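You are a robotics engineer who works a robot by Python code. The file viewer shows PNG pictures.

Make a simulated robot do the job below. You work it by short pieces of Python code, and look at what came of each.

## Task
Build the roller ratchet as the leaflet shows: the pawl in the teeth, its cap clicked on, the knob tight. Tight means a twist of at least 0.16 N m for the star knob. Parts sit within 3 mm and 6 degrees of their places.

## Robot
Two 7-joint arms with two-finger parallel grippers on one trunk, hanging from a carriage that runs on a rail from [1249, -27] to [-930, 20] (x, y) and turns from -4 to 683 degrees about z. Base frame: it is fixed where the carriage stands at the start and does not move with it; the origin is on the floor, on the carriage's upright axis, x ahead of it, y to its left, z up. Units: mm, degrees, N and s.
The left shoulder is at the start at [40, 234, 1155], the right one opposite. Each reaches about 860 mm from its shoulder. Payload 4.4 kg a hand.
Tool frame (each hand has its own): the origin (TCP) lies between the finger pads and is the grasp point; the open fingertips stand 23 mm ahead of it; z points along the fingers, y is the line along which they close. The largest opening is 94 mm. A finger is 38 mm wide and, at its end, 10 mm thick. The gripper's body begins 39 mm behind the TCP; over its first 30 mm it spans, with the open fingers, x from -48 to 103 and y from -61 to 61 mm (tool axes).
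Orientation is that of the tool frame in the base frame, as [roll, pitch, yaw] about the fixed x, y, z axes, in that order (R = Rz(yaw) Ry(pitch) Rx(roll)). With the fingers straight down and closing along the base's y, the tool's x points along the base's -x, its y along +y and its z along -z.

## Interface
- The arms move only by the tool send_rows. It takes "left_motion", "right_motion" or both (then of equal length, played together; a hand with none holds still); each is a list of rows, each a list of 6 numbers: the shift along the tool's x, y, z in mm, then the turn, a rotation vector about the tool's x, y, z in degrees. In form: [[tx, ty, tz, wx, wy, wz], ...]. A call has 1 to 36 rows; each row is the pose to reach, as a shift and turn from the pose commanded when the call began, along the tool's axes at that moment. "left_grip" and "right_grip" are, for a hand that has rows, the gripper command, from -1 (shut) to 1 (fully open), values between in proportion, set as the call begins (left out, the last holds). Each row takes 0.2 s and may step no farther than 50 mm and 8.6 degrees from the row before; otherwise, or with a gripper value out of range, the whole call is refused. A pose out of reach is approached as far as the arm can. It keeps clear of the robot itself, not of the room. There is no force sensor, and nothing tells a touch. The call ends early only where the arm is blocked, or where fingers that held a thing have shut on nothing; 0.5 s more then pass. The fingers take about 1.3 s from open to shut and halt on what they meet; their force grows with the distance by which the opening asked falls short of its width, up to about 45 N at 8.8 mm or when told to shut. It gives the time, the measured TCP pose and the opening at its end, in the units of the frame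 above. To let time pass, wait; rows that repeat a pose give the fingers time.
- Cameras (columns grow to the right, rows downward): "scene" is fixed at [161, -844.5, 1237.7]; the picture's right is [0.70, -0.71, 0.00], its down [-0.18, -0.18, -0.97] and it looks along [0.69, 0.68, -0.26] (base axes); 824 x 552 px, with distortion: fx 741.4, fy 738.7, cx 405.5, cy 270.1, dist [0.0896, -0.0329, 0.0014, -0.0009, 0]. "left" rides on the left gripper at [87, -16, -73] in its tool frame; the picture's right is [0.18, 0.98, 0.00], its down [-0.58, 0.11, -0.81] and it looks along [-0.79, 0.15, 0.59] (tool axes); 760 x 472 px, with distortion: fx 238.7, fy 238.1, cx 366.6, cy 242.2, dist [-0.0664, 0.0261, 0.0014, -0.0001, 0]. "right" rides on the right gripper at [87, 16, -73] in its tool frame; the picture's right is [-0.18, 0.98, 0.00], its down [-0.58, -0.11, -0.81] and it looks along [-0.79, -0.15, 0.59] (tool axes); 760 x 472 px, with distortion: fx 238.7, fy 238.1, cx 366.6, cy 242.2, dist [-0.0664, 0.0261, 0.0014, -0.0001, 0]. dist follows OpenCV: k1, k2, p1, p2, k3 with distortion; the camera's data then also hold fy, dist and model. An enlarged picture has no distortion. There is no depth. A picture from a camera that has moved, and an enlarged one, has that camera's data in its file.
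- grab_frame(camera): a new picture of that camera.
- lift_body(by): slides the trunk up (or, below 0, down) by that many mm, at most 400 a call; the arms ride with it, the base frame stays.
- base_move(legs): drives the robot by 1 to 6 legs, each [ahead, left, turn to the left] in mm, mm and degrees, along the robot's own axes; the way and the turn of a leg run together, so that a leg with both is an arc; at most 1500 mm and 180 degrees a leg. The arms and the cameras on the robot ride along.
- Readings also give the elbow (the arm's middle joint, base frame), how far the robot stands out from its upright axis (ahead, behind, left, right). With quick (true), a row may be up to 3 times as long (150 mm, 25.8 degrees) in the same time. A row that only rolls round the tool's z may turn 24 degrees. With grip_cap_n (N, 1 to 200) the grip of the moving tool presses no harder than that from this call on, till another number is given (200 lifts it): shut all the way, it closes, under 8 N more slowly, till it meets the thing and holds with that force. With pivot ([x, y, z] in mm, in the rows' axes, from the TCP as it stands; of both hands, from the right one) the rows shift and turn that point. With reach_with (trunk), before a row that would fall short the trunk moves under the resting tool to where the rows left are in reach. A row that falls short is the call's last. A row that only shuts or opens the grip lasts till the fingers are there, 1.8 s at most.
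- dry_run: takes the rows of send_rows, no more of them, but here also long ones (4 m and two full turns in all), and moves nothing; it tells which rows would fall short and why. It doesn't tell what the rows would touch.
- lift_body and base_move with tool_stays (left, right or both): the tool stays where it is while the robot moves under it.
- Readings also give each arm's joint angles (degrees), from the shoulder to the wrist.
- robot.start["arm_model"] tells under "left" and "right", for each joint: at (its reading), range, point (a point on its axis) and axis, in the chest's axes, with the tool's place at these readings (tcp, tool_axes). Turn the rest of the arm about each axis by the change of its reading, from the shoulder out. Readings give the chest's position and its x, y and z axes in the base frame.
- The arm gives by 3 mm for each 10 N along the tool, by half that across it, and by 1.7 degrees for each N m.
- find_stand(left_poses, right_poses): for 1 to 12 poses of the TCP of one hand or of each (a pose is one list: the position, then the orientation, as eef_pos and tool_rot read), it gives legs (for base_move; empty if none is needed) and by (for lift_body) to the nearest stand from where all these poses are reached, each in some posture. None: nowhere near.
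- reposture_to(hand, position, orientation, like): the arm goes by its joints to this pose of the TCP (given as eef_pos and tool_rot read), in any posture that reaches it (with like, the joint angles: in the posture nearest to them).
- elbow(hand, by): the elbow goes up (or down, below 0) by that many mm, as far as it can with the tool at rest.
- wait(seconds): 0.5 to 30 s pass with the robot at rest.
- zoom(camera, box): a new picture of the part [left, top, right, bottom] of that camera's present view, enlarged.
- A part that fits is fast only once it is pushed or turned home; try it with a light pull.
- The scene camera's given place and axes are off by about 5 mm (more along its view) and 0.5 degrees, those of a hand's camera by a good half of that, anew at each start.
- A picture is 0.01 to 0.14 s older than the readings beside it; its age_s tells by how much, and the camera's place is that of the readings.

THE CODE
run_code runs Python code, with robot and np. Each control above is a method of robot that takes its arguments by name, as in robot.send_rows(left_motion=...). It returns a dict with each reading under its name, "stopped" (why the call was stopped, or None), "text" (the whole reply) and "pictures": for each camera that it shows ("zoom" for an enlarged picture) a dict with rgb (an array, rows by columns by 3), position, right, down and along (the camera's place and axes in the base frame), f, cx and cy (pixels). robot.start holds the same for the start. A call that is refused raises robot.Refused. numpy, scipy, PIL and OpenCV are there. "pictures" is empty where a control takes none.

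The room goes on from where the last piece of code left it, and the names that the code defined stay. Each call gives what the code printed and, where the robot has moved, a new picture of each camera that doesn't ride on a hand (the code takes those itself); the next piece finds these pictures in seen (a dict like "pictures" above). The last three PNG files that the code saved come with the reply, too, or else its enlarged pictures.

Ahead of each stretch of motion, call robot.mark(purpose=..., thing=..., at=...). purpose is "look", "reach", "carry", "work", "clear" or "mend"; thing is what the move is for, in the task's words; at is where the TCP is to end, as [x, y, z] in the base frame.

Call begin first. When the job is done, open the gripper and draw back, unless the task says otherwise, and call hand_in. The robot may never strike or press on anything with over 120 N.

Request:
begin()

```text
The code runs in /workdir/runs/start0.
clock: 0.0
left_eef_pos: [620.3, 19.3, 1135.7]
left_tool_rot: [179.9, -0.1, -179.8]
left_gripper_width: 94.1
left_joint angles: [90.8, 5.5, -63.4, 60.9, 77.1, -113.5, 53.0]
left_elbow: [417.1, 241.1, 1172.8]
right_eef_pos: [378.6, -353.1, 1209.4]
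right_tool_rot: [179.8, 0.0, 180.0]
right_gripper_width: 94.2
right_joint angles: [111.5, 68.8, -76.6, 117.3, -65.9, 115.2, -125.1]
right_elbow: [190.3, -570.5, 1222.1]
trunk travel left (down, up): [-532.0, 238.0]
robot x, y, heading: [-3.0, 1.6, -0.1]
stands out: [675.0, 94.0, 326.0, 647.0]
chest position: [0.7, -1.2, 1154.3]
chest axes: [[1.0, 0.0, 0.0], [0.0, 1.0, 0.0], [0.0, 0.0, 1.0]]
at 0 s; pictures: scene
```

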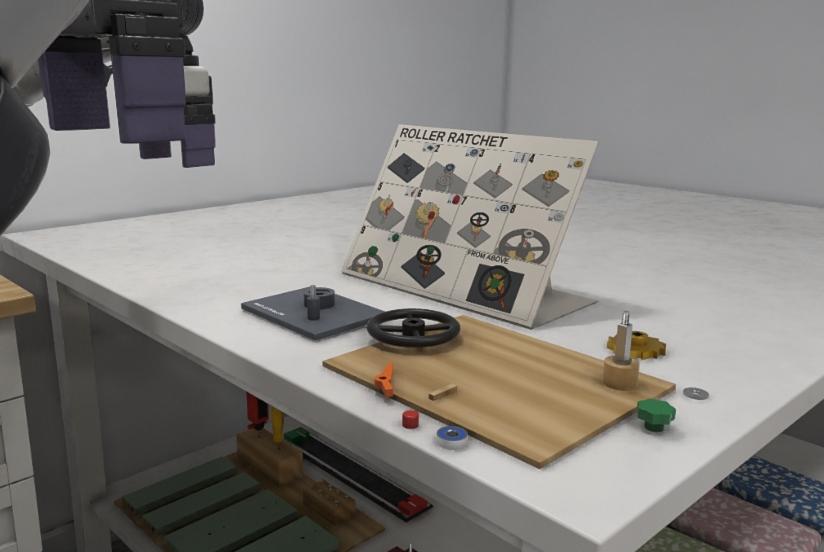

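```python
from PIL import Image
import json
print(robot.start.keys())
print(robot.start['arm_model'])
def save(p,name):
    Image.fromarray(np.asarray(p['rgb']).astype(np.uint8)).save(name)
r=robot.zoom(camera='scene',box=[335,115,615,335])
print(r['text']); 
z=r['pictures']['zoom']; print({k:v for k,v in z.items() if k!='rgb'}, z['rgb'].shape)
save(z,'leaf.png')
for c in ['left','right']:
    r=robot.grab_frame(camera=c); p=r['pictures'][c]; save(p,c+'0.png'); print({k:v for k,v in p.items() if k!='rgb'})
```

```text
dict_keys(['stopped', 'text', 'clock', 'left_eef_pos', 'left_tool_rot', 'left_gripper_width', 'left_joint angles', 'left_elbow', 'right_eef_pos', 'right_tool_rot', 'right_gripper_width', 'right_joint angles', 'right_elbow', 'trunk travel left (down, up)', 'robot x, y, heading', 'stands out', 'chest position', 'chest axes', 'pictures', 'arm_model'])
{'left': {'at': [90.82, 5.49, -63.41, 60.93, 77.06, -113.53, 53.0], 'range': [[-66.0, 170.0], [-23.0, 147.0], [-147.0, 147.0], [2.0, 144.0], [-164.0, 164.0], [-115.0, 115.0], [-172.0, 172.0]], 'point': [[40.0, 161.4, 0.0], [40.0, 234.4, 0.0], [151.8, 245.1, 1.6], [415.2, 242.4, 19.4], [498.8, 182.3, 54.6], [621.2, 20.4, 142.9], [621.1, 20.4, 87.9]], 'axis': [[0.0, -1.0, 0.0], [-0.0144, 0.0, 0.9999], [-0.9953, -0.0957, -0.0143], [0.0557, -0.4455, -0.8935], [-0.5528, 0.7315, -0.3992], [-0.7978, -0.6029, 0.0002], [0.0002, 0.0001, 1.0]], 'slides': [False, False, False, False, False, False, False], 'tcp': [621.1, 20.4, -19.1], 'tool_axes': [[-1.0, -0.0014, 0.0002], [-0.0014, 1.0, -0.0001], [-0.0002, -0.0001, -1.0]]}, 'right': {'at': [111.52, 68.79, -76.59, 117.27, -65.85, 115.16, -125.06], 'range': [[-66.0, 170.0], [-23.0, 147.0], [-147.0, 147.0], [2.0, 144.0], [-164.0, 164.0], [-115.0, 115.0], [-172.0, 172.0]], 'point':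 [[40.0, -161.4, 0.0], [40.0, -234.3, 0.0], [77.8, -339.1, 14.9], [189.8, -572.5, 66.9], [264.2, -516.2, 122.8], [379.3, -352.4, 217.2], [379.3, -352.3, 162.2]], 'axis': [[0.0, -1.0, 0.0], [0.3668, 0.0, -0.9303], [0.3367, -0.9322, 0.1327], [-0.5579, -0.0839, 0.8257], [0.52, 0.7401, 0.4265], [-0.8185, 0.5746, 0.0009], [0.0001, 0.0017, -1.0]], 'slides': [False, False, False, False, False, False, False], 'tcp': [379.3, -352.2, 55.2], 'tool_axes': [[-1.0, 0.0001, -0.0001], [0.0001, 1.0, 0.0017], [0.0001, 0.0017, -1.0]]}}
2.50 times; it has an f, cx and cy of its own
{'position': array([ 161. , -844.5, 1237.7]), 'right': array([ 0.7041, -0.7101,  0.    ]), 'down': array([-0.1844, -0.1828, -0.9657]), 'along': array([ 0.6857,  0.6799, -0.2597]), 'f': 1850.3, 'cx': 239.9, 'cy': 387.0, 'age_s': 0.043} (549, 824, 3)
{'position': array([ 534.1,    2.3, 1209.7]), 'right': array([-0.185 ,  0.9828,  0.0011]), 'down': array([0.5823, 0.1087, 0.8057]), 'along': array([ 0.7916,  0.1497, -0.5924]), 'f': 238.7, 'cx': 366.6, 'cy': 242.2, 'fy': 238.1, 'dist': array([-0.0664,  0.0261,  0.0014, -0.0001,  0.    ]), 'model': 'radial', 'age_s': 0.024}
{'position': array([ 292. , -335.5, 1283.7]), 'right': array([0.1846, 0.9828, 0.0019]), 'down': array([ 0.5811, -0.1107,  0.8063]), 'along': array([ 0.7926, -0.1479, -0.5916]), 'f': 238.7, 'cx': 366.6, 'cy': 242.2, 'fy': 238.1, 'dist': array([-0.0664,  0.0261,  0.0014, -0.0001,  0.    ]), 'model': 'radial', 'age_s': 0.026}
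at 0 s; pictures: leaf.png, left0.png, right0.png
```

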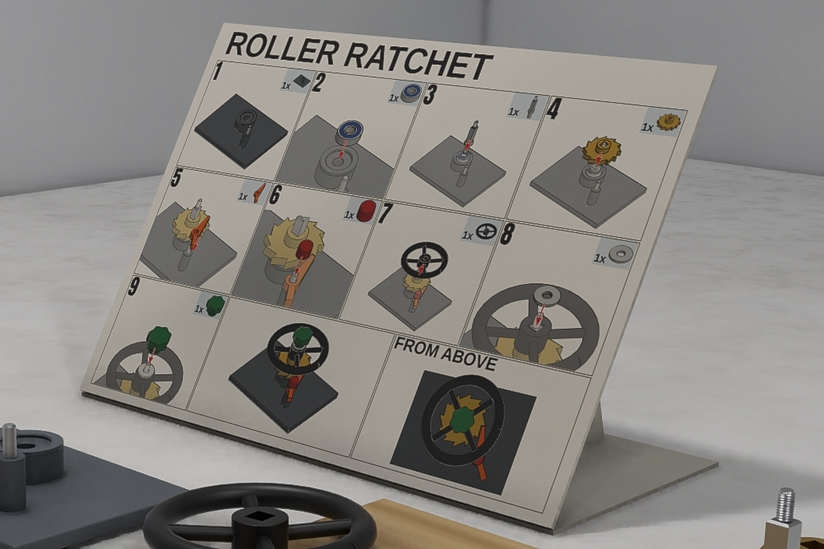

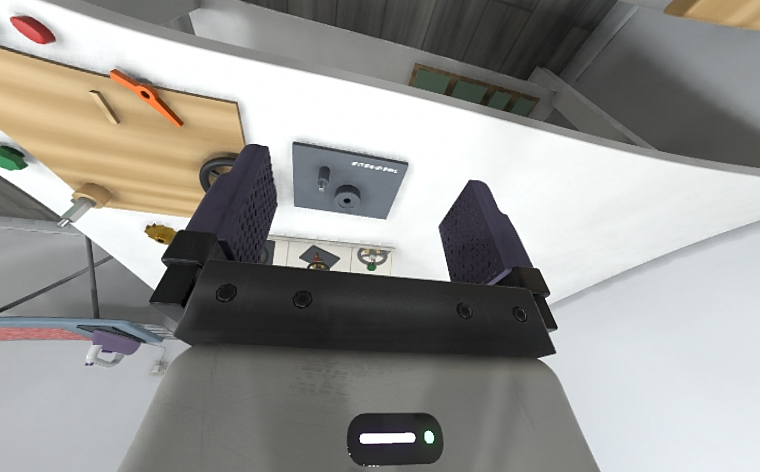

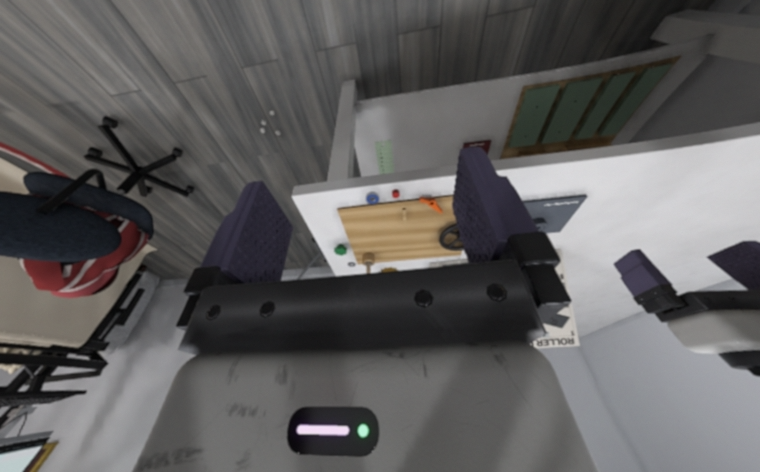

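```python
def zoom(cam,box,name=None):
    r=robot.zoom(camera=cam,box=box); z=r['pictures']['zoom']
    if name: save(z,name)
    return z
zoom('scene',[380,135,490,205],'a.png')
zoom('scene',[470,140,595,220],'b.png')
zoom('scene',[355,180,470,255],'c.png')
```

```text
at 0 s; pictures: a.png, b.png, c.png
```

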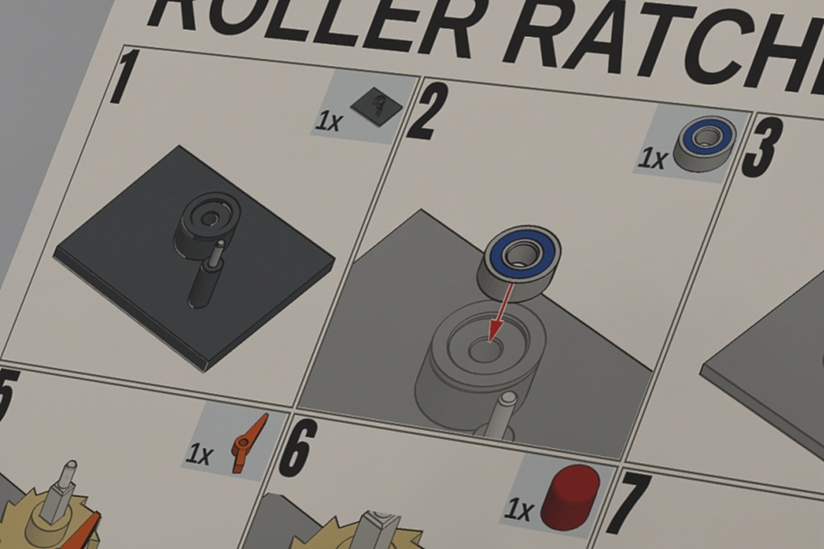

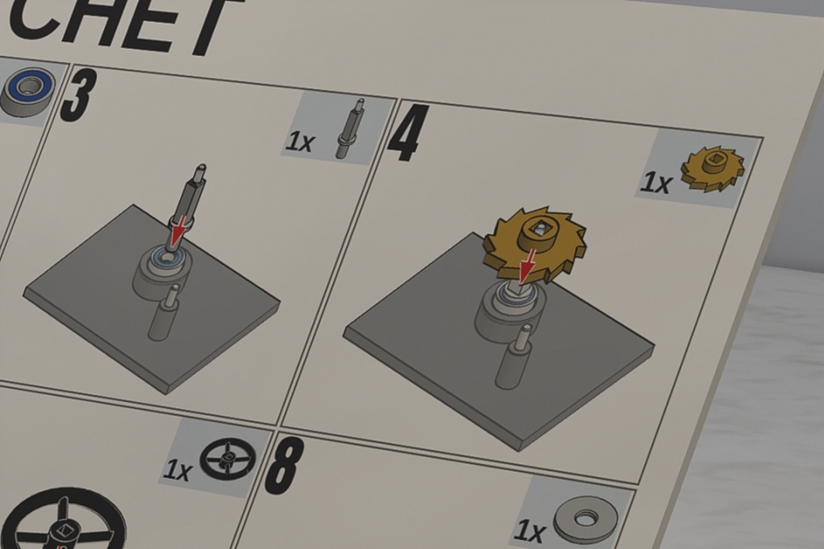

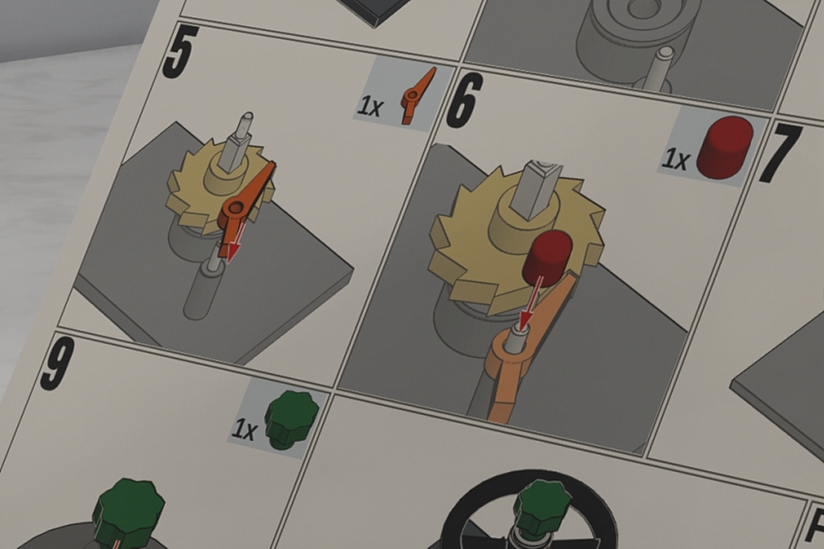

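```python
zoom('scene',[455,195,575,275],'a.png')
zoom('scene',[340,220,460,300],'b.png')
zoom('scene',[445,248,555,322],'c.png')
```

```text
at 0 s; pictures: a.png, b.png, c.png
```

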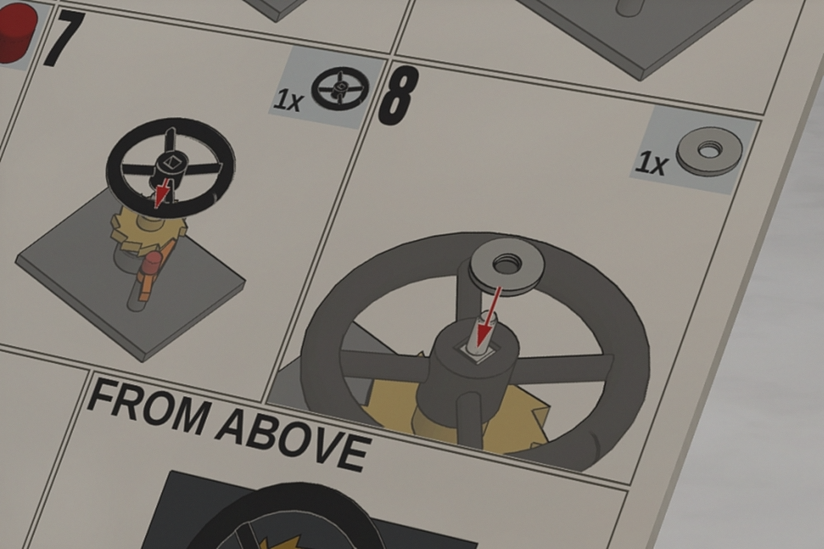

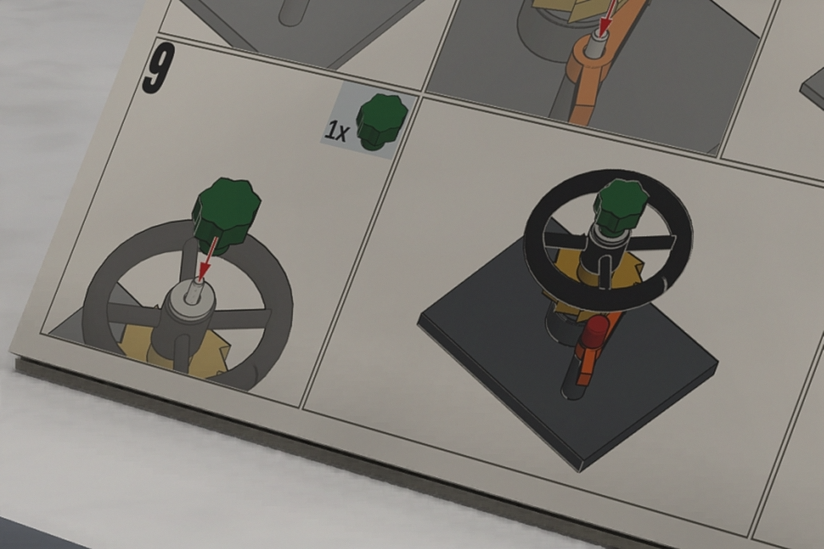

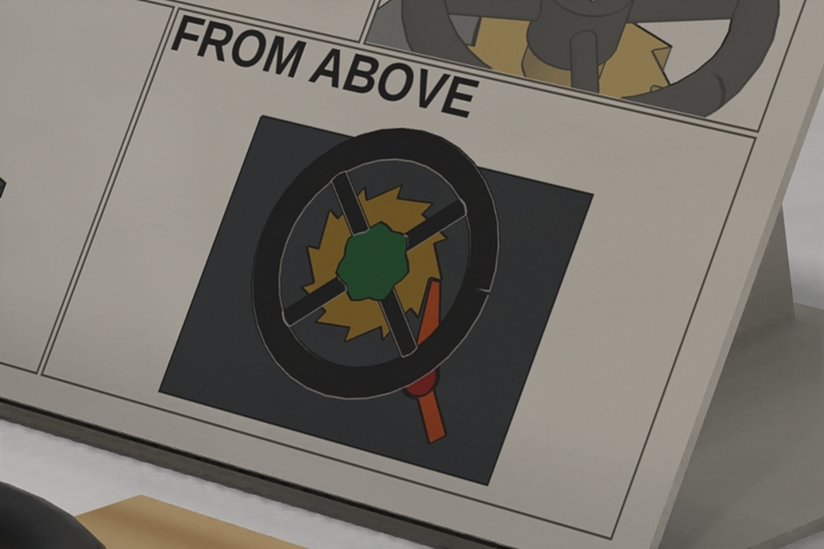

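```python
zoom('scene',[235,260,375,350],'a.png')
zoom('scene',[350,290,480,375],'b.png')
zoom('scene',[580,300,720,440],'c.png')
```

```text
at 0 s; pictures: a.png, b.png, c.png
```

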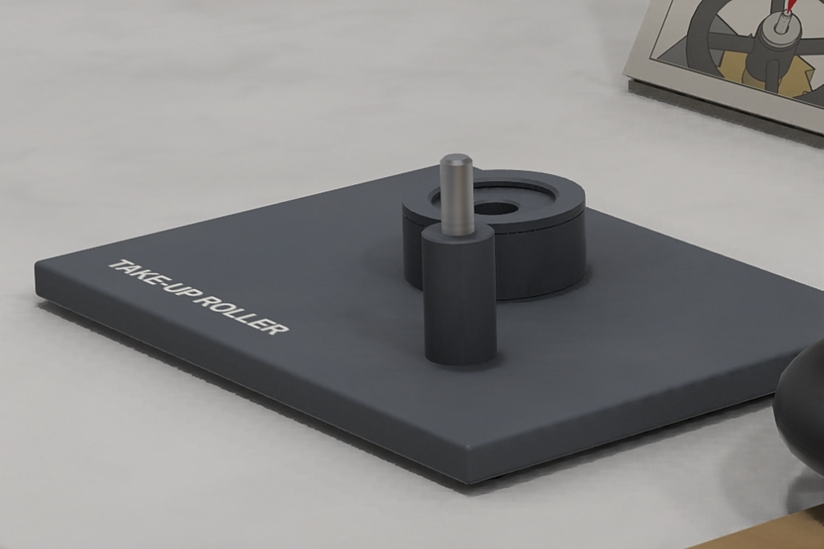

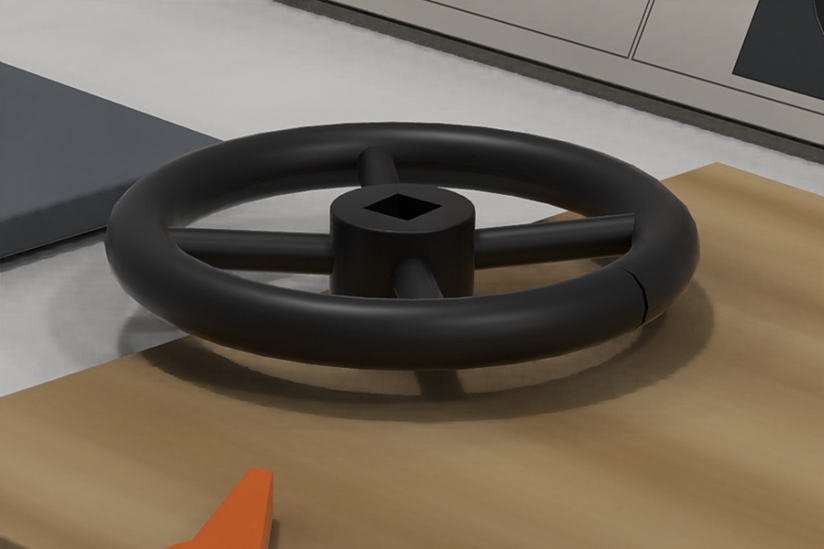

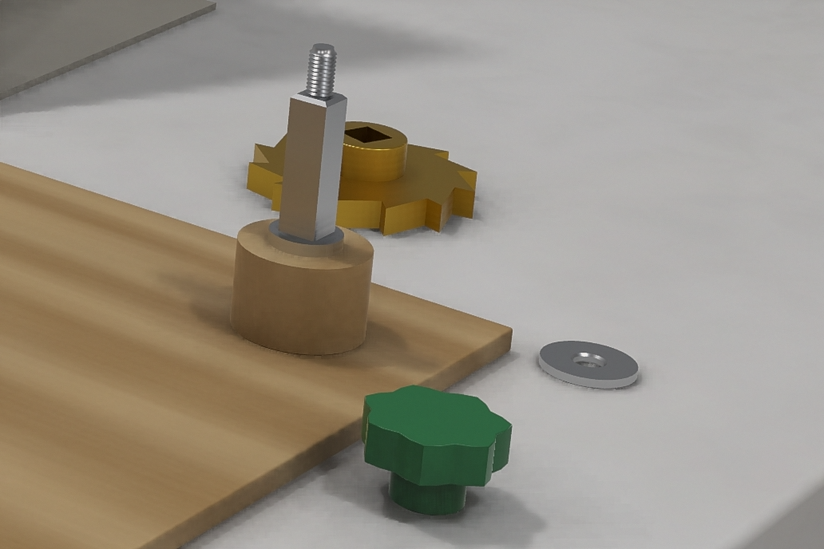

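```python
zoom('scene',[360,355,490,455],'a.png')
zoom('left',[280,125,420,225],'b.png')
zoom('left',[80,55,200,135],'c.png')
```

```text
at 0 s; pictures: a.png, b.png, c.png
```

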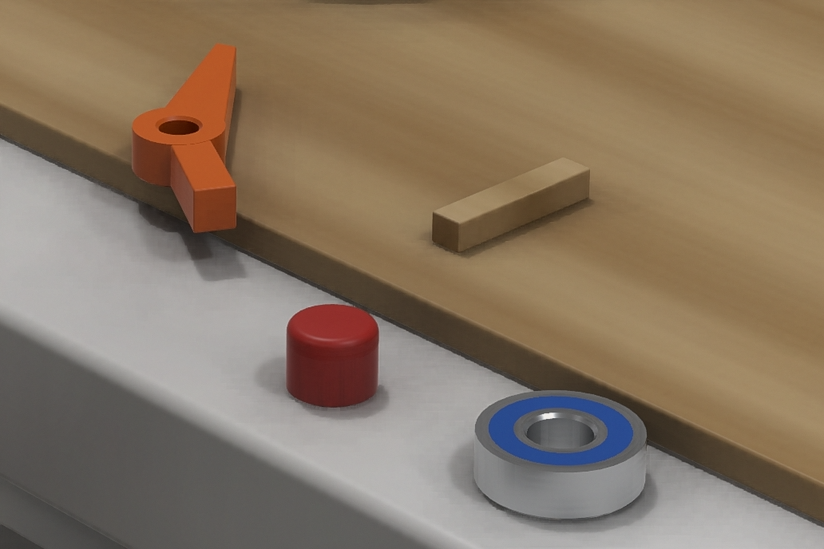

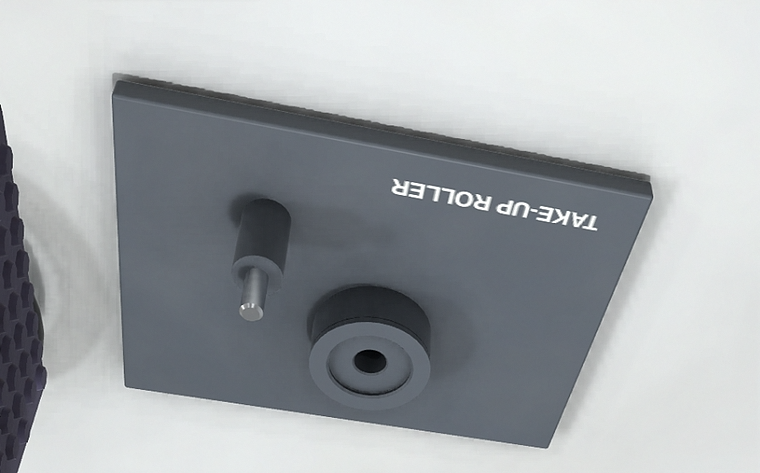

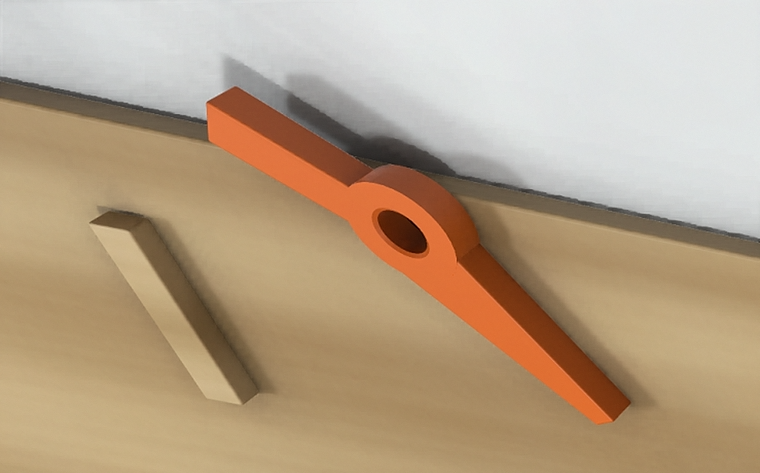

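```python
import cv2
from scipy.spatial.transform import Rotation as Rot
from scipy.optimize import least_squares
from PIL import ImageDraw
np.set_printoptions(precision=2,suppress=True,linewidth=150)
def camR(p):
    M=np.array([p['right'],p['down'],p['along']],float).T
    U,_,Vt=np.linalg.svd(M); return U@Vt
def ray(p,u,v):
    if 'dist' in p and p.get('dist') is not None:
        K=np.array([[p['f'],0,p['cx']],[0,p.get('fy',p['f']),p['cy']],[0,0,1]])
        x,y=cv2.undistortPoints(np.array([[[u,v]]],float),K,np.array(p['dist'],float))[0,0]
    else:
        x,y=(u-p['cx'])/p['f'],(v-p['cy'])/p.get('fy',p['f'])
    d=camR(p)@np.array([x,y,1.]); return np.array(p['position'],float),d/np.linalg.norm(d)
def proj(p,X):
    X=np.atleast_2d(np.array(X,float)); c=(X-np.array(p['position']))@camR(p)
    x,y=c[:,0]/c[:,2],c[:,1]/c[:,2]
    if 'dist' in p and p.get('dist') is not None:
        k1,k2,p1,p2,k3=p['dist']; r2=x*x+y*y; g=1+k1*r2+k2*r2*r2+k3*r2**3
        x,y=x*g+2*p1*x*y+p2*(r2+2*x*x), y*g+p1*(r2+2*y*y)+2*p2*x*y
    return np.stack([p['cx']+p['f']*x,p['cy']+p.get('fy',p['f'])*y],1)
def onz(p,u,v,z):
    o,d=ray(p,u,v); return o+d*(z-o[2])/d[2]
def tri(*obs):
    A=np.zeros((3,3));b=np.zeros(3);rs=[ray(*o) for o in obs]
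    for o,d in rs:
        M=np.eye(3)-np.outer(d,d);A+=M;b+=M@o
    X=np.linalg.solve(A,b)
    return X,[round(float(np.linalg.norm(np.cross(X-o,d))),2) for o,d in rs]
P={}
P['s_base']=zoom('scene',[235,260,375,350])
P['s_wheel']=zoom('scene',[350,290,480,375])
P['s_shaft']=zoom('scene',[580,300,720,440])
P['s_small']=zoom('scene',[360,355,490,455])
P['l_base']=zoom('left',[280,125,420,225])
P['l_pawl']=zoom('left',[80,55,200,135])
P['l_shaft']=zoom('left',[0,130,200,255],'a.png')
P['r_all']=zoom('right',[325,175,475,275],'b.png')
P['l_cap']=zoom('left',[0,0,120,75],'c.png')
for k in P: print(k,{a:b for a,b in P[k].items() if a in('f','cx','cy','along')})
print('pin top',tri((P['s_base'],456,158),(P['l_base'],251,312)))
print('hole',tri((P['s_base'],495,208),(P['l_base'],370,361)))
print('corner',tri((P['s_base'],468,449),(P['l_base'],113,95)))
print('corner',tri((P['s_base'],35,262),(P['l_base'],652,196)))
print('pawl hole',tri((P['s_small'],179,125),(P['l_pawl'],400,232)))
print('pawl tip',tri((P['s_small'],237,46),(P['l_pawl'],595,424)))
print('pawl tail',tri((P['s_small'],235,186),(P['l_pawl'],208,140)))
```

```text
s_base {'along': array([ 0.69,  0.68, -0.26]), 'f': 4389.4, 'cx': 1004.0, 'cy': 67.6}
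s_wheel {'along': array([ 0.69,  0.68, -0.26]), 'f': 4700.8, 'cx': 351.6, 'cy': -121.4}
s_shaft {'along': array([ 0.69,  0.68, -0.26]), 'f': 2921.1, 'cx': -540.0, 'cy': -115.8}
s_small {'along': array([ 0.69,  0.68, -0.26]), 'f': 4098.7, 'cx': 304.6, 'cy': -470.1}
l_base {'along': array([ 0.79,  0.15, -0.59]), 'f': 1092.7, 'cx': 458.4, 'cy': 551.3}
l_pawl {'along': array([ 0.79,  0.15, -0.59]), 'f': 1326.6, 'cx': 1686.7, 'cy': 1093.8}
l_shaft {'along': array([ 0.79,  0.15, -0.59]), 'f': 862.7, 'cx': 1357.2, 'cy': 425.6}
r_all {'along': array([ 0.79, -0.15, -0.59]), 'f': 1105.8, 'cx': 221.3, 'cy': 318.2}
l_cap {'along': array([ 0.79,  0.15, -0.59]), 'f': 1358.6, 'cx': 2125.0, 'cy': 1417.7}
pin top (array([793.85, -21.81, 933.38]), [6.61, 6.61])
hole (array([839.99,  22.14, 901.17]), [6.79, 6.79])
corner (array([754.73, -73.13, 882.2 ]), [5.96, 5.96])
corner (array([755.76, 109.73, 887.57]), [6.18, 6.18])
pawl hole (array([ 711.62, -255.29,  886.26]), [5.57, 5.57])
pawl tip (array([ 750.7 , -233.01,  886.2 ]), [5.7, 5.7])
pawl tail (array([ 699.5 , -285.03,  885.71]), [5.28, 5.28])
at 0 s; pictures: a.png, b.png, c.png
```

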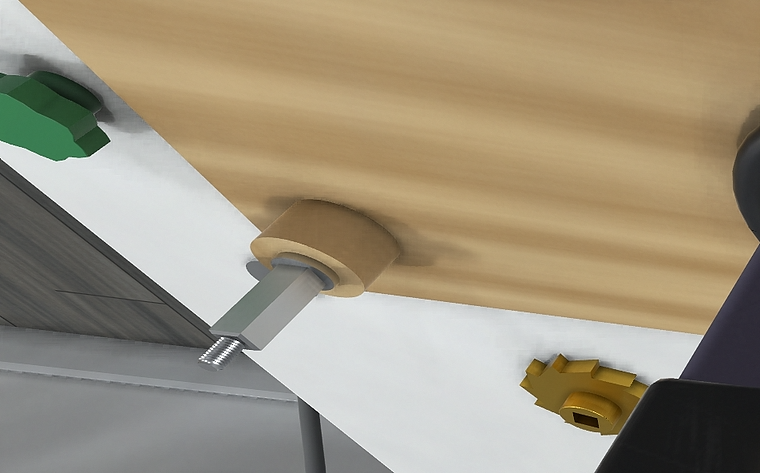

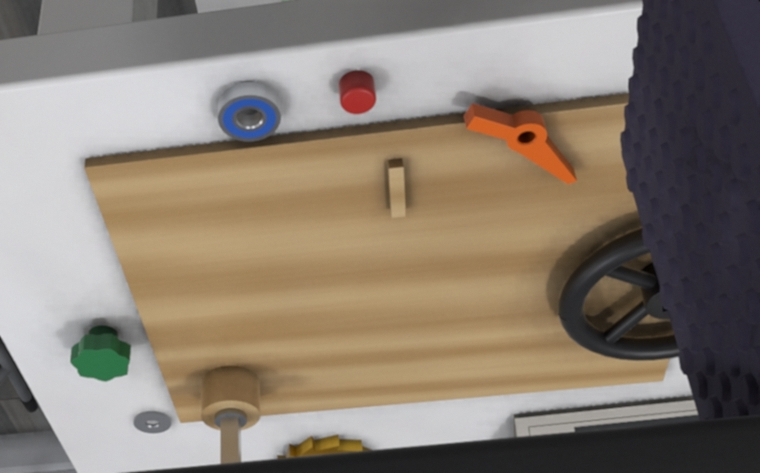

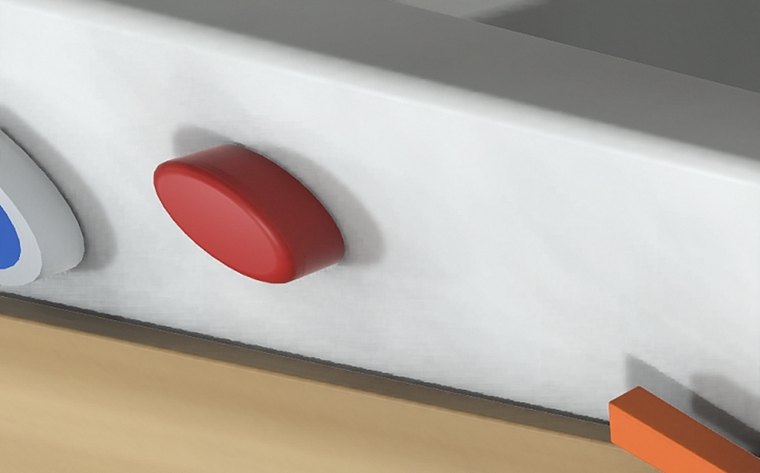

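```python
P['s_boardL']=zoom('scene',[310,300,490,420],'a.png')
P['s_boardR']=zoom('scene',[490,370,690,500],'b.png')
P['l_board']=zoom('left',[180,85,300,200],'c.png')
```

```text
at 0 s; pictures: a.png, b.png, c.png
```

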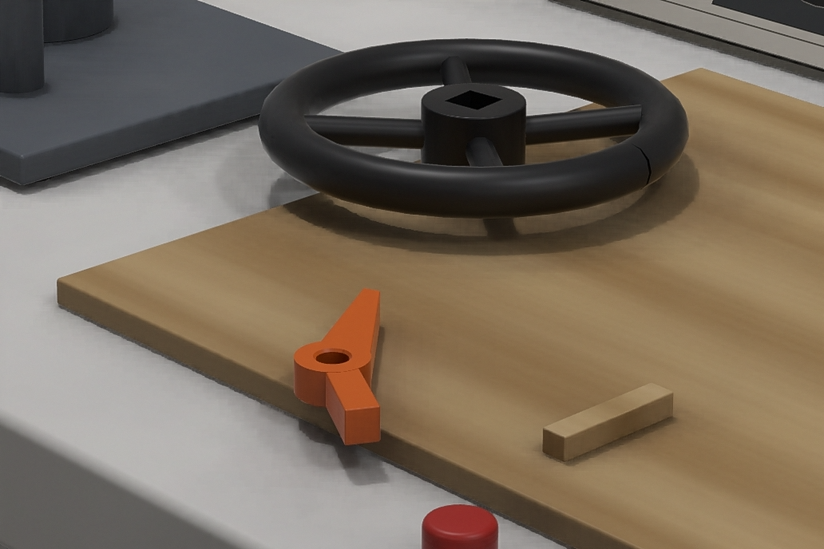

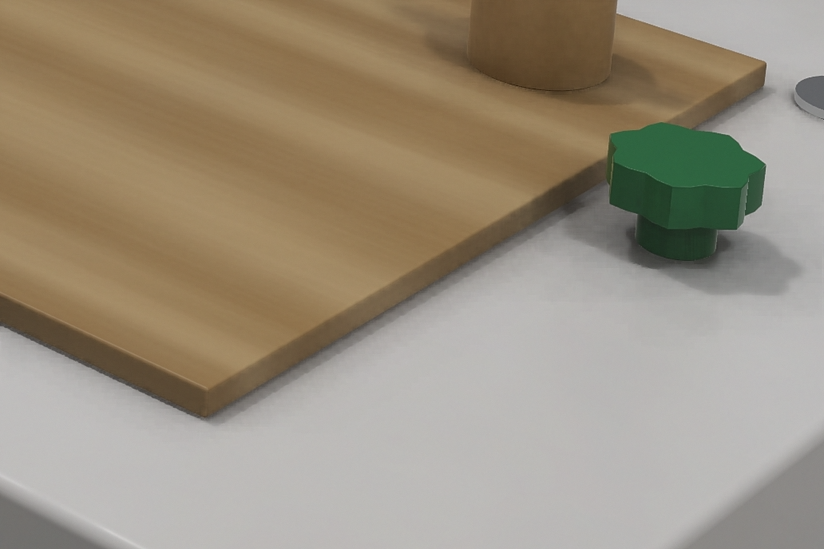

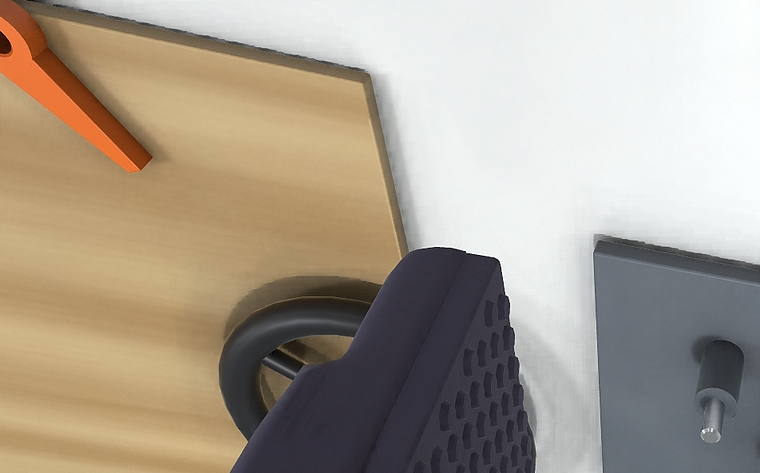

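```python
P['r_base']=zoom('right',[515,185,600,240],'a.png')
P['r_small']=zoom('right',[355,180,450,230],'b.png')
P['r_knob']=zoom('right',[325,235,405,280],'c.png')
```

```text
at 0 s; pictures: a.png, b.png, c.png
```

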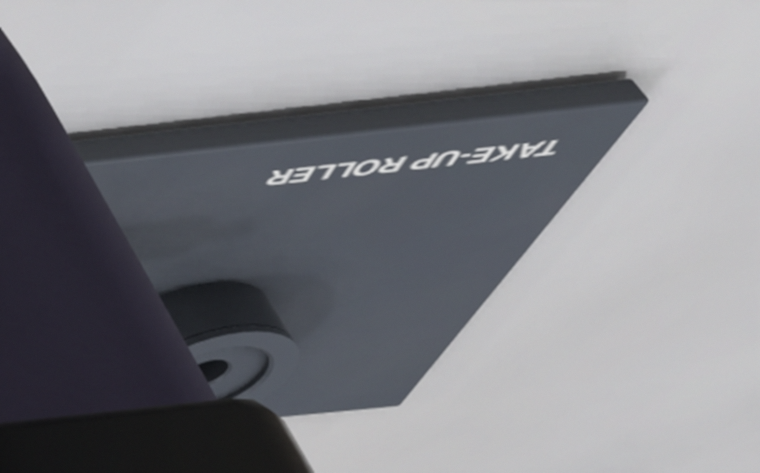

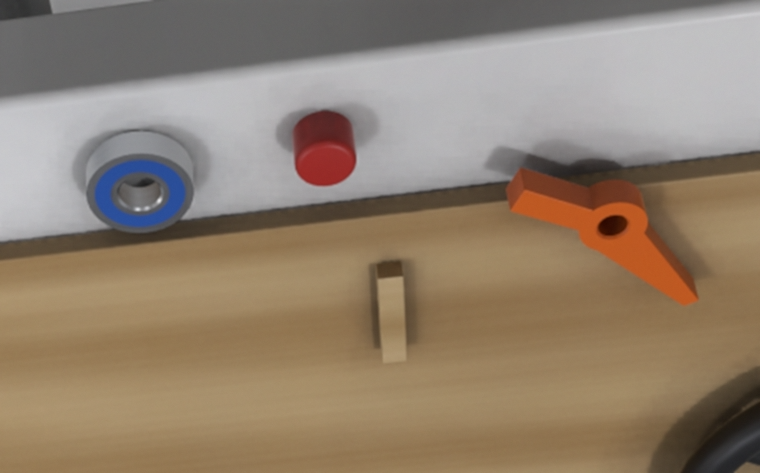

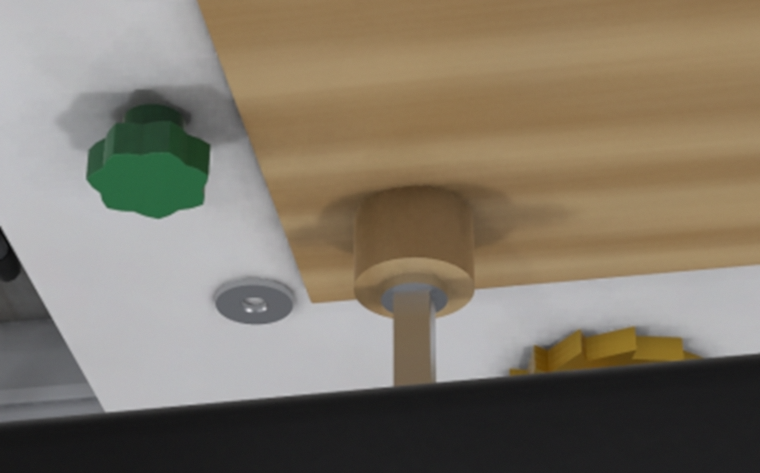

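```python
OBS={
'pin':[('s_base',456,157.5),('l_base',251,312)],
'hole':[('s_base',495,208),('l_base',370,361)],
'pl_FR':[('s_base',468,449),('l_base',112.5,95)],
'pl_FL':[('s_base',34.5,262),('l_base',653,196),('r_base',649,99)],
'pl_BL':[('l_base',548,448.5),('r_base',400,405)],
'pawl_h':[('s_small',179,125),('l_pawl',400,232),('r_small',613,226)],
'pawl_tip':[('s_small',237,46),('l_pawl',595,424),('r_small',684,305)],
'pawl_tail':[('s_small',235,186),('l_pawl',208,140),('r_small',512,211)],
'bd_FL':[('s_boardL',57,279),('l_board',364,81)],
'bd_FR':[('s_boardR',206,390),('r_all',85,167)],
'bd_BR':[('s_boardR',767,62),('r_knob',311,303)],
'bd_BL':[('s_boardL',701,68),('r_all',663,380)],
'st1':[('s_small',458,222),('l_pawl',89,223),('r_small',377,278)],
'st2':[('s_small',590,168),('l_pawl',209,398),('r_small',383,362)],
'bear':[('s_small',560.5,430.5),('r_small',140,193)],
'cap':[('s_small',333,323),('r_small',326,164),('l_cap',217,225)],
'washer':[('s_shaft',589,360),('r_knob',255,304)],
'knob':[('s_shaft',438,416),('r_knob',148,184)],
'shaft':[('s_shaft',322,46),('l_shaft',209,365)],
'ratchet':[('s_shaft',368,134),('l_shaft',586,420)],
}
SAMEZ=[['pl_FR','pl_FL','pl_BL'],['bd_FL','bd_FR','bd_BR','bd_BL'],['pawl_h','pawl_tip','pawl_tail'],['st1','st2']]
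CAL={'s':np.zeros(6),'l':np.zeros(6),'r':np.zeros(6)}
def corr(p,c):
    R=camR(p); q=dict(p); q['position']=np.array(p['position'])+R@c[:3]
    R2=R@Rot.from_rotvec(np.radians(c[3:])).as_matrix()
    q['right'],q['down'],q['along']=R2.T; return q
def C(k): return corr(P[k],CAL[k[0]])
def bundle():
    names=list(OBS)
    X0=np.array([tri(*[(C(k),u,v) for k,u,v in OBS[n]])[0] for n in names])
    def res(x):
        cal={'s':x[0:6],'l':x[6:12],'r':x[12:18]}; X=dict(zip(names,x[18:].reshape(-1,3)))
        Q={k:corr(P[k],cal[k[0]]) for n in names for k,_,_ in OBS[n]}
        r=[]
        for n in names:
            for k,u,v in OBS[n]: r+=list((proj(Q[k],X[n])[0]-[u,v])/1.0)
        for g in SAMEZ:
            for a in g[1:]: r.append((X[a][2]-X[g[0]][2])/0.2)
        r+=list(cal['s']/[4,4,8,.4,.4,.4])+list(cal['l']/[2.5,2.5,3,.25,.25,.25])+list(cal['r']/[2.5,2.5,3,.25,.25,.25])
        return np.array(r)
    s=least_squares(res,np.r_[CAL['s'],CAL['l'],CAL['r'],X0.ravel()],loss='soft_l1')
    return s,names
s,names=bundle()
print(s.x[:18].reshape(3,6)); print(np.sqrt(np.mean(s.fun**2)))
cov=np.linalg.inv(s.jac.T@s.jac); sd=np.sqrt(np.diag(cov))
for i,n in enumerate(names): print(n,s.x[18+3*i:21+3*i],sd[18+3*i:21+3*i])
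print(s.fun)
CAL={'s':s.x[0:6],'l':s.x[6:12],'r':s.x[12:18]}; X=dict(zip(names,s.x[18:].reshape(-1,3)))
```

```text
[[-4.65  0.87 -0.92 -0.55 -0.03 -0.48]
 [-0.14  0.42  1.12 -0.02  0.01 -0.11]
 [-0.73  0.47 -0.06 -0.01  0.1   0.05]]
0.46386729136011196
pin [794.25 -20.15 924.97] [3.89 2.53 3.07]
hole [841.32  24.56 891.63] [4.3  2.84 3.3 ]
pl_FR [754.92 -72.59 873.47] [3.64 2.32 3.37]
pl_FL [759.17 115.96 873.52] [3.84 3.28 3.37]
pl_BL [897.98 113.14 873.48] [4.85 3.43 3.38]
pawl_h [ 710.86 -255.98  880.14] [3.34 2.09 3.28]
pawl_tip [ 750.06 -233.23  880.09] [3.57 2.11 3.28]
pawl_tail [ 698.65 -285.7   880.12] [3.28 2.13 3.28]
bd_FL [ 707.89 -147.05  869.61] [3.34 2.11 3.34]
bd_FR [ 700.03 -485.11  869.61] [3.41 2.93 3.34]
bd_BR [ 967.57 -491.48  869.63] [5.27 3.29 3.35]
bd_BL [ 975.48 -153.65  869.6 ] [5.23 2.6  3.35]
st1 [ 723.32 -325.6   877.04] [3.45 2.27 3.32]
st2 [ 762.94 -326.47  876.9 ] [3.69 2.32 3.33]
bear [ 678.92 -392.67  872.29] [3.22 2.46 3.32]
cap [ 674.37 -337.88  876.16] [3.19 2.25 3.31]
washer [ 972.9  -513.42  864.63] [5.34 3.42 3.44]
knob [ 859.56 -520.17  886.76] [4.49 3.3  3.27]
shaft [ 919.08 -445.44  960.41] [4.75 2.99 2.97]
ratchet [1055.16 -394.85  883.93] [5.8  3.03 3.46]
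[-0.04  0.04 -0.03  0.07  0.03 -0.03  0.03 -0.06  0.26 -0.77  0.09 -0.64  0.11  0.67  0.    0.02  0.2   0.17  0.4  -0.32 -0.19  0.2   0.01  0.53
 -0.11  0.32  0.24 -0.26 -0.36 -0.19 -0.01  0.08 -0.39  0.24  0.09 -1.08  0.23 -0.04 -0.91 -1.15 -0.89  0.5  -0.58  1.76  0.01 -0.02 -0.01 -0.03
  0.21 -0.14  0.16 -0.43  0.06 -0.25 -0.06 -0.4   0.58  0.75  0.01 -0.2   1.79 -0.02 -0.08 -0.07 -0.68  0.42  0.79  0.03  0.07 -0.08  0.02 -0.16
 -0.1  -0.31 -1.02  0.58  0.42 -0.52 -0.03  0.05 -0.01  0.07 -0.27  0.48 -0.07  0.72 -0.06  0.14 -0.05  0.22  0.09 -0.18  0.09 -0.37  0.24  0.06
 -0.01  0.09 -0.04 -0.27 -0.07 -0.69 -1.16  0.22 -0.11 -1.39 -0.08 -1.21 -0.06  0.17  0.37 -0.07  0.03 -0.45 -0.29  0.19 -0.02 -0.06  0.38  0.22]
at 0 s; pictures: none, as the robot has not moved
```

```python
P['s_full']=robot.start['pictures']['scene']
for n,uv in dict(leafFL=(342,272),leafFR=(532,326),leafBR=(598,301),tabFR=(596,546),tabFL=(3,235)).items():
    print(n,onz(C('s_full'),*uv,862))
print('wheel',onz(C('s_wheel'),403,207,894))
poses=[[679,-393,888,180,0,180],[919,-445,935,180,0,180],[1055,-395,895,180,0,180],[1055,-395,1020,180,0,180],[841,24,1050,180,0,180],[841,24,915,180,0,180],[973,-513,885,180,0,180],[860,-520,900,180,0,180]]
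print(robot.find_stand(right_poses=poses)['text'])
AM=robot.start['arm_model']
def fk(hand,q):
    m=AM[hand]; R=np.eye(3); t=np.zeros(3); pts=[]
    for i in range(7):
        a=np.array(m['axis'][i]); a=a/np.linalg.norm(a); p=np.array(m['point'][i]); pts.append(R@p+t)
        Ri=Rot.from_rotvec(a*np.radians(q[i]-m['at'][i])).as_matrix()
        t=R@(p-Ri@p)+t; R=R@Ri
    return R@np.array(m['tcp'])+t, R@np.array(m['tool_axes']).T, np.array(pts)
R0=np.diag([-1.,1,-1])
def Rpsi(psi): return Rot.from_euler('z',psi,degrees=True).as_matrix()@R0
def ik(hand,p,R,chest,q0=None):
    m=AM[hand]; rg=np.array(m['range']); mid=rg.mean(1); hw=(rg[:,1]-rg[:,0])/2
    q0=np.clip(np.array(m['at'] if q0 is None else q0,float),rg[:,0]+.1,rg[:,1]-.1)
    def f(q):
        a,b,_=fk(hand,q); return np.r_[a+chest-p,np.degrees(Rot.from_matrix(b.T@R).as_rotvec())*3,((q-mid)/hw)**3*1.0]
    s=least_squares(f,q0,bounds=(rg[:,0],rg[:,1])); return s.x,np.linalg.norm(s.fun[:6]),fk(hand,s.x)[2][3]+chest
for ch in ([430,-9,1155],[430,-9,1300]):
    print(ch)
    for p in poses: print(p[:3],*ik('right',np.array(p[:3]),R0,np.array(ch)))
```

```text
leafFL [1015.1   175.94  862.  ]
leafFR [1027.47 -243.13  862.  ]
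leafBR [1205.75 -246.21  862.  ]
tabFR [ 637.06 -583.35  862.  ]
tabFL [679.63 905.68 862.  ]
wheel [ 849.18 -171.43  894.  ]
legs: [[508.7, -10.9, 0.0]]
by: 100.0
[430, -9, 1155]
[679, -393, 888] [  21.01   96.67  -50.14  144.   -110.21   68.22 -126.14] 1.5029983181204092 [ 481.69 -618.14 1180.58]
[919, -445, 935] [  84.01   70.06  -91.73  100.85  -93.41   83.15 -148.96] 0.003764347420513614 [ 626.21 -584.76 1137.7 ]
[1055, -395, 895] [  83.31   46.28  -95.15   69.25  -90.82   79.02 -156.73] 0.005345597591923778 [ 749.19 -492.47 1119.47]
[1055, -395, 1020] [  97.67   47.36  -98.92   71.64  -84.05   88.54 -156.19] 0.005580358439166162 [ 744.66 -497.9  1187.11]
[841, 24, 1050] [ 108.5    13.03 -100.48  108.63  -74.61   78.71  -87.58] 0.001414393587599373 [ 824.46 -297.75 1267.63]
[841, 24, 915] [  91.14   12.32 -104.07  107.96  -93.26   76.5   -84.1 ] 0.0014184214753430308 [ 842.52 -293.55 1154.79]
[973, -513, 885] [  78.55   64.08  -90.99   78.98  -92.8    77.97 -164.74] 0.006483585073456997 [ 657.96 -566.53 1116.42]
[860, -520, 900] [  67.04   81.37  -79.21  102.8   -96.02   79.13 -158.3 ] 0.004939795355034212 [ 552.07 -609.03 1126.63]
[430, -9, 1300]
[679, -393, 888] [  21.48   81.8   -70.11  129.37 -131.06   60.72 -122.99] 0.004782438996533865 [ 510.16 -609.86 1227.11]
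[919, -445, 935] [  66.11   64.47  -90.59   92.   -101.65   68.37 -150.16] 0.0039021571869994856 [ 643.34 -567.8  1222.9 ]
[1055, -395, 895] [  68.47   38.74  -92.32   54.52  -94.85   67.43 -162.89] 0.007305547222525984 [ 759.55 -453.31 1184.43]
[1055, -395, 1020] [  81.13   45.67  -94.68   68.07  -91.69   77.45 -157.15] 0.005428964436223952 [ 750.27 -489.47 1253.68]
[841, 24, 1050] [  89.78   12.28 -104.26  107.57  -94.62   76.43  -84.12] 0.001438563878592113 [ 842.44 -293.29 1290.87]
[841, 24, 915] [  71.68   11.34 -105.38   97.76 -111.14   74.51  -88.2 ] 0.0017564399930574417 [ 821.68 -287.38 1174.8 ]
[973, -513, 885] [  62.81   55.73  -89.11   65.11  -95.13   64.   -169.54] 0.008633845387485586 [ 680.87 -535.23 1192.26]
[860, -520, 900] [  54.75   73.17  -85.05   91.58 -101.83   61.62 -159.03] 0.005708816305914436 [ 584.51 -592.82 1222.4 ]
at 0 s; pictures: scene
```

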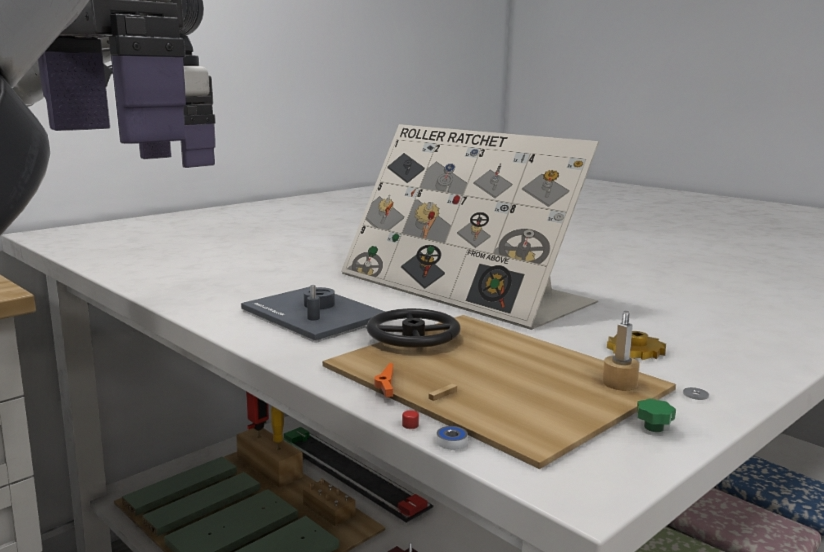

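```python
P['s_above']=zoom('scene',[460,255,535,318])
save(P['s_above'],'a.png')
z=zoom('scene',[445,248,555,322])
src=np.float32([[262,115],[594,194],[488,486],[158,391]])
S=5;dst=np.float32([[0,0],[190,0],[190,140],[0,140]])*S+np.float32([25,60])
H=cv2.getPerspectiveTransform(src,dst)
im=cv2.warpPerspective(np.asarray(z['rgb']).astype(np.uint8),H,(1000,820),flags=cv2.INTER_CUBIC)
Image.fromarray(np.clip(im*1.7,0,255).astype(np.uint8)).save('b.png')
def ortho(p,c,z,half=30,S=10):
    # top view on plane z: picture up = +x, picture right = -y
    n=int(2*half*S); j,i=np.meshgrid(np.arange(n),np.arange(n))
    Xs=np.stack([c[0]+half-(i+.0)/S,c[1]+half-(j+.0)/S,np.full(i.shape,float(z))],-1).reshape(-1,3)
    uv=proj(p,Xs).reshape(n,n,2).astype(np.float32)
    return cv2.remap(np.asarray(p['rgb']).astype(np.uint8),uv[...,0],uv[...,1],cv2.INTER_CUBIC)
P['s_rat']=zoom('scene',[600,305,675,365],'c.png')
P['l_full']=robot.grab_frame(camera='left')['pictures']['left']
print('counter',tri((C('s_full'),34,293),(C('l_full'),664,13)))
```

```text
counter (array([530.04, 292.64, 899.26]), [4.43, 4.43])
at 0 s; pictures: a.png, b.png, c.png
```

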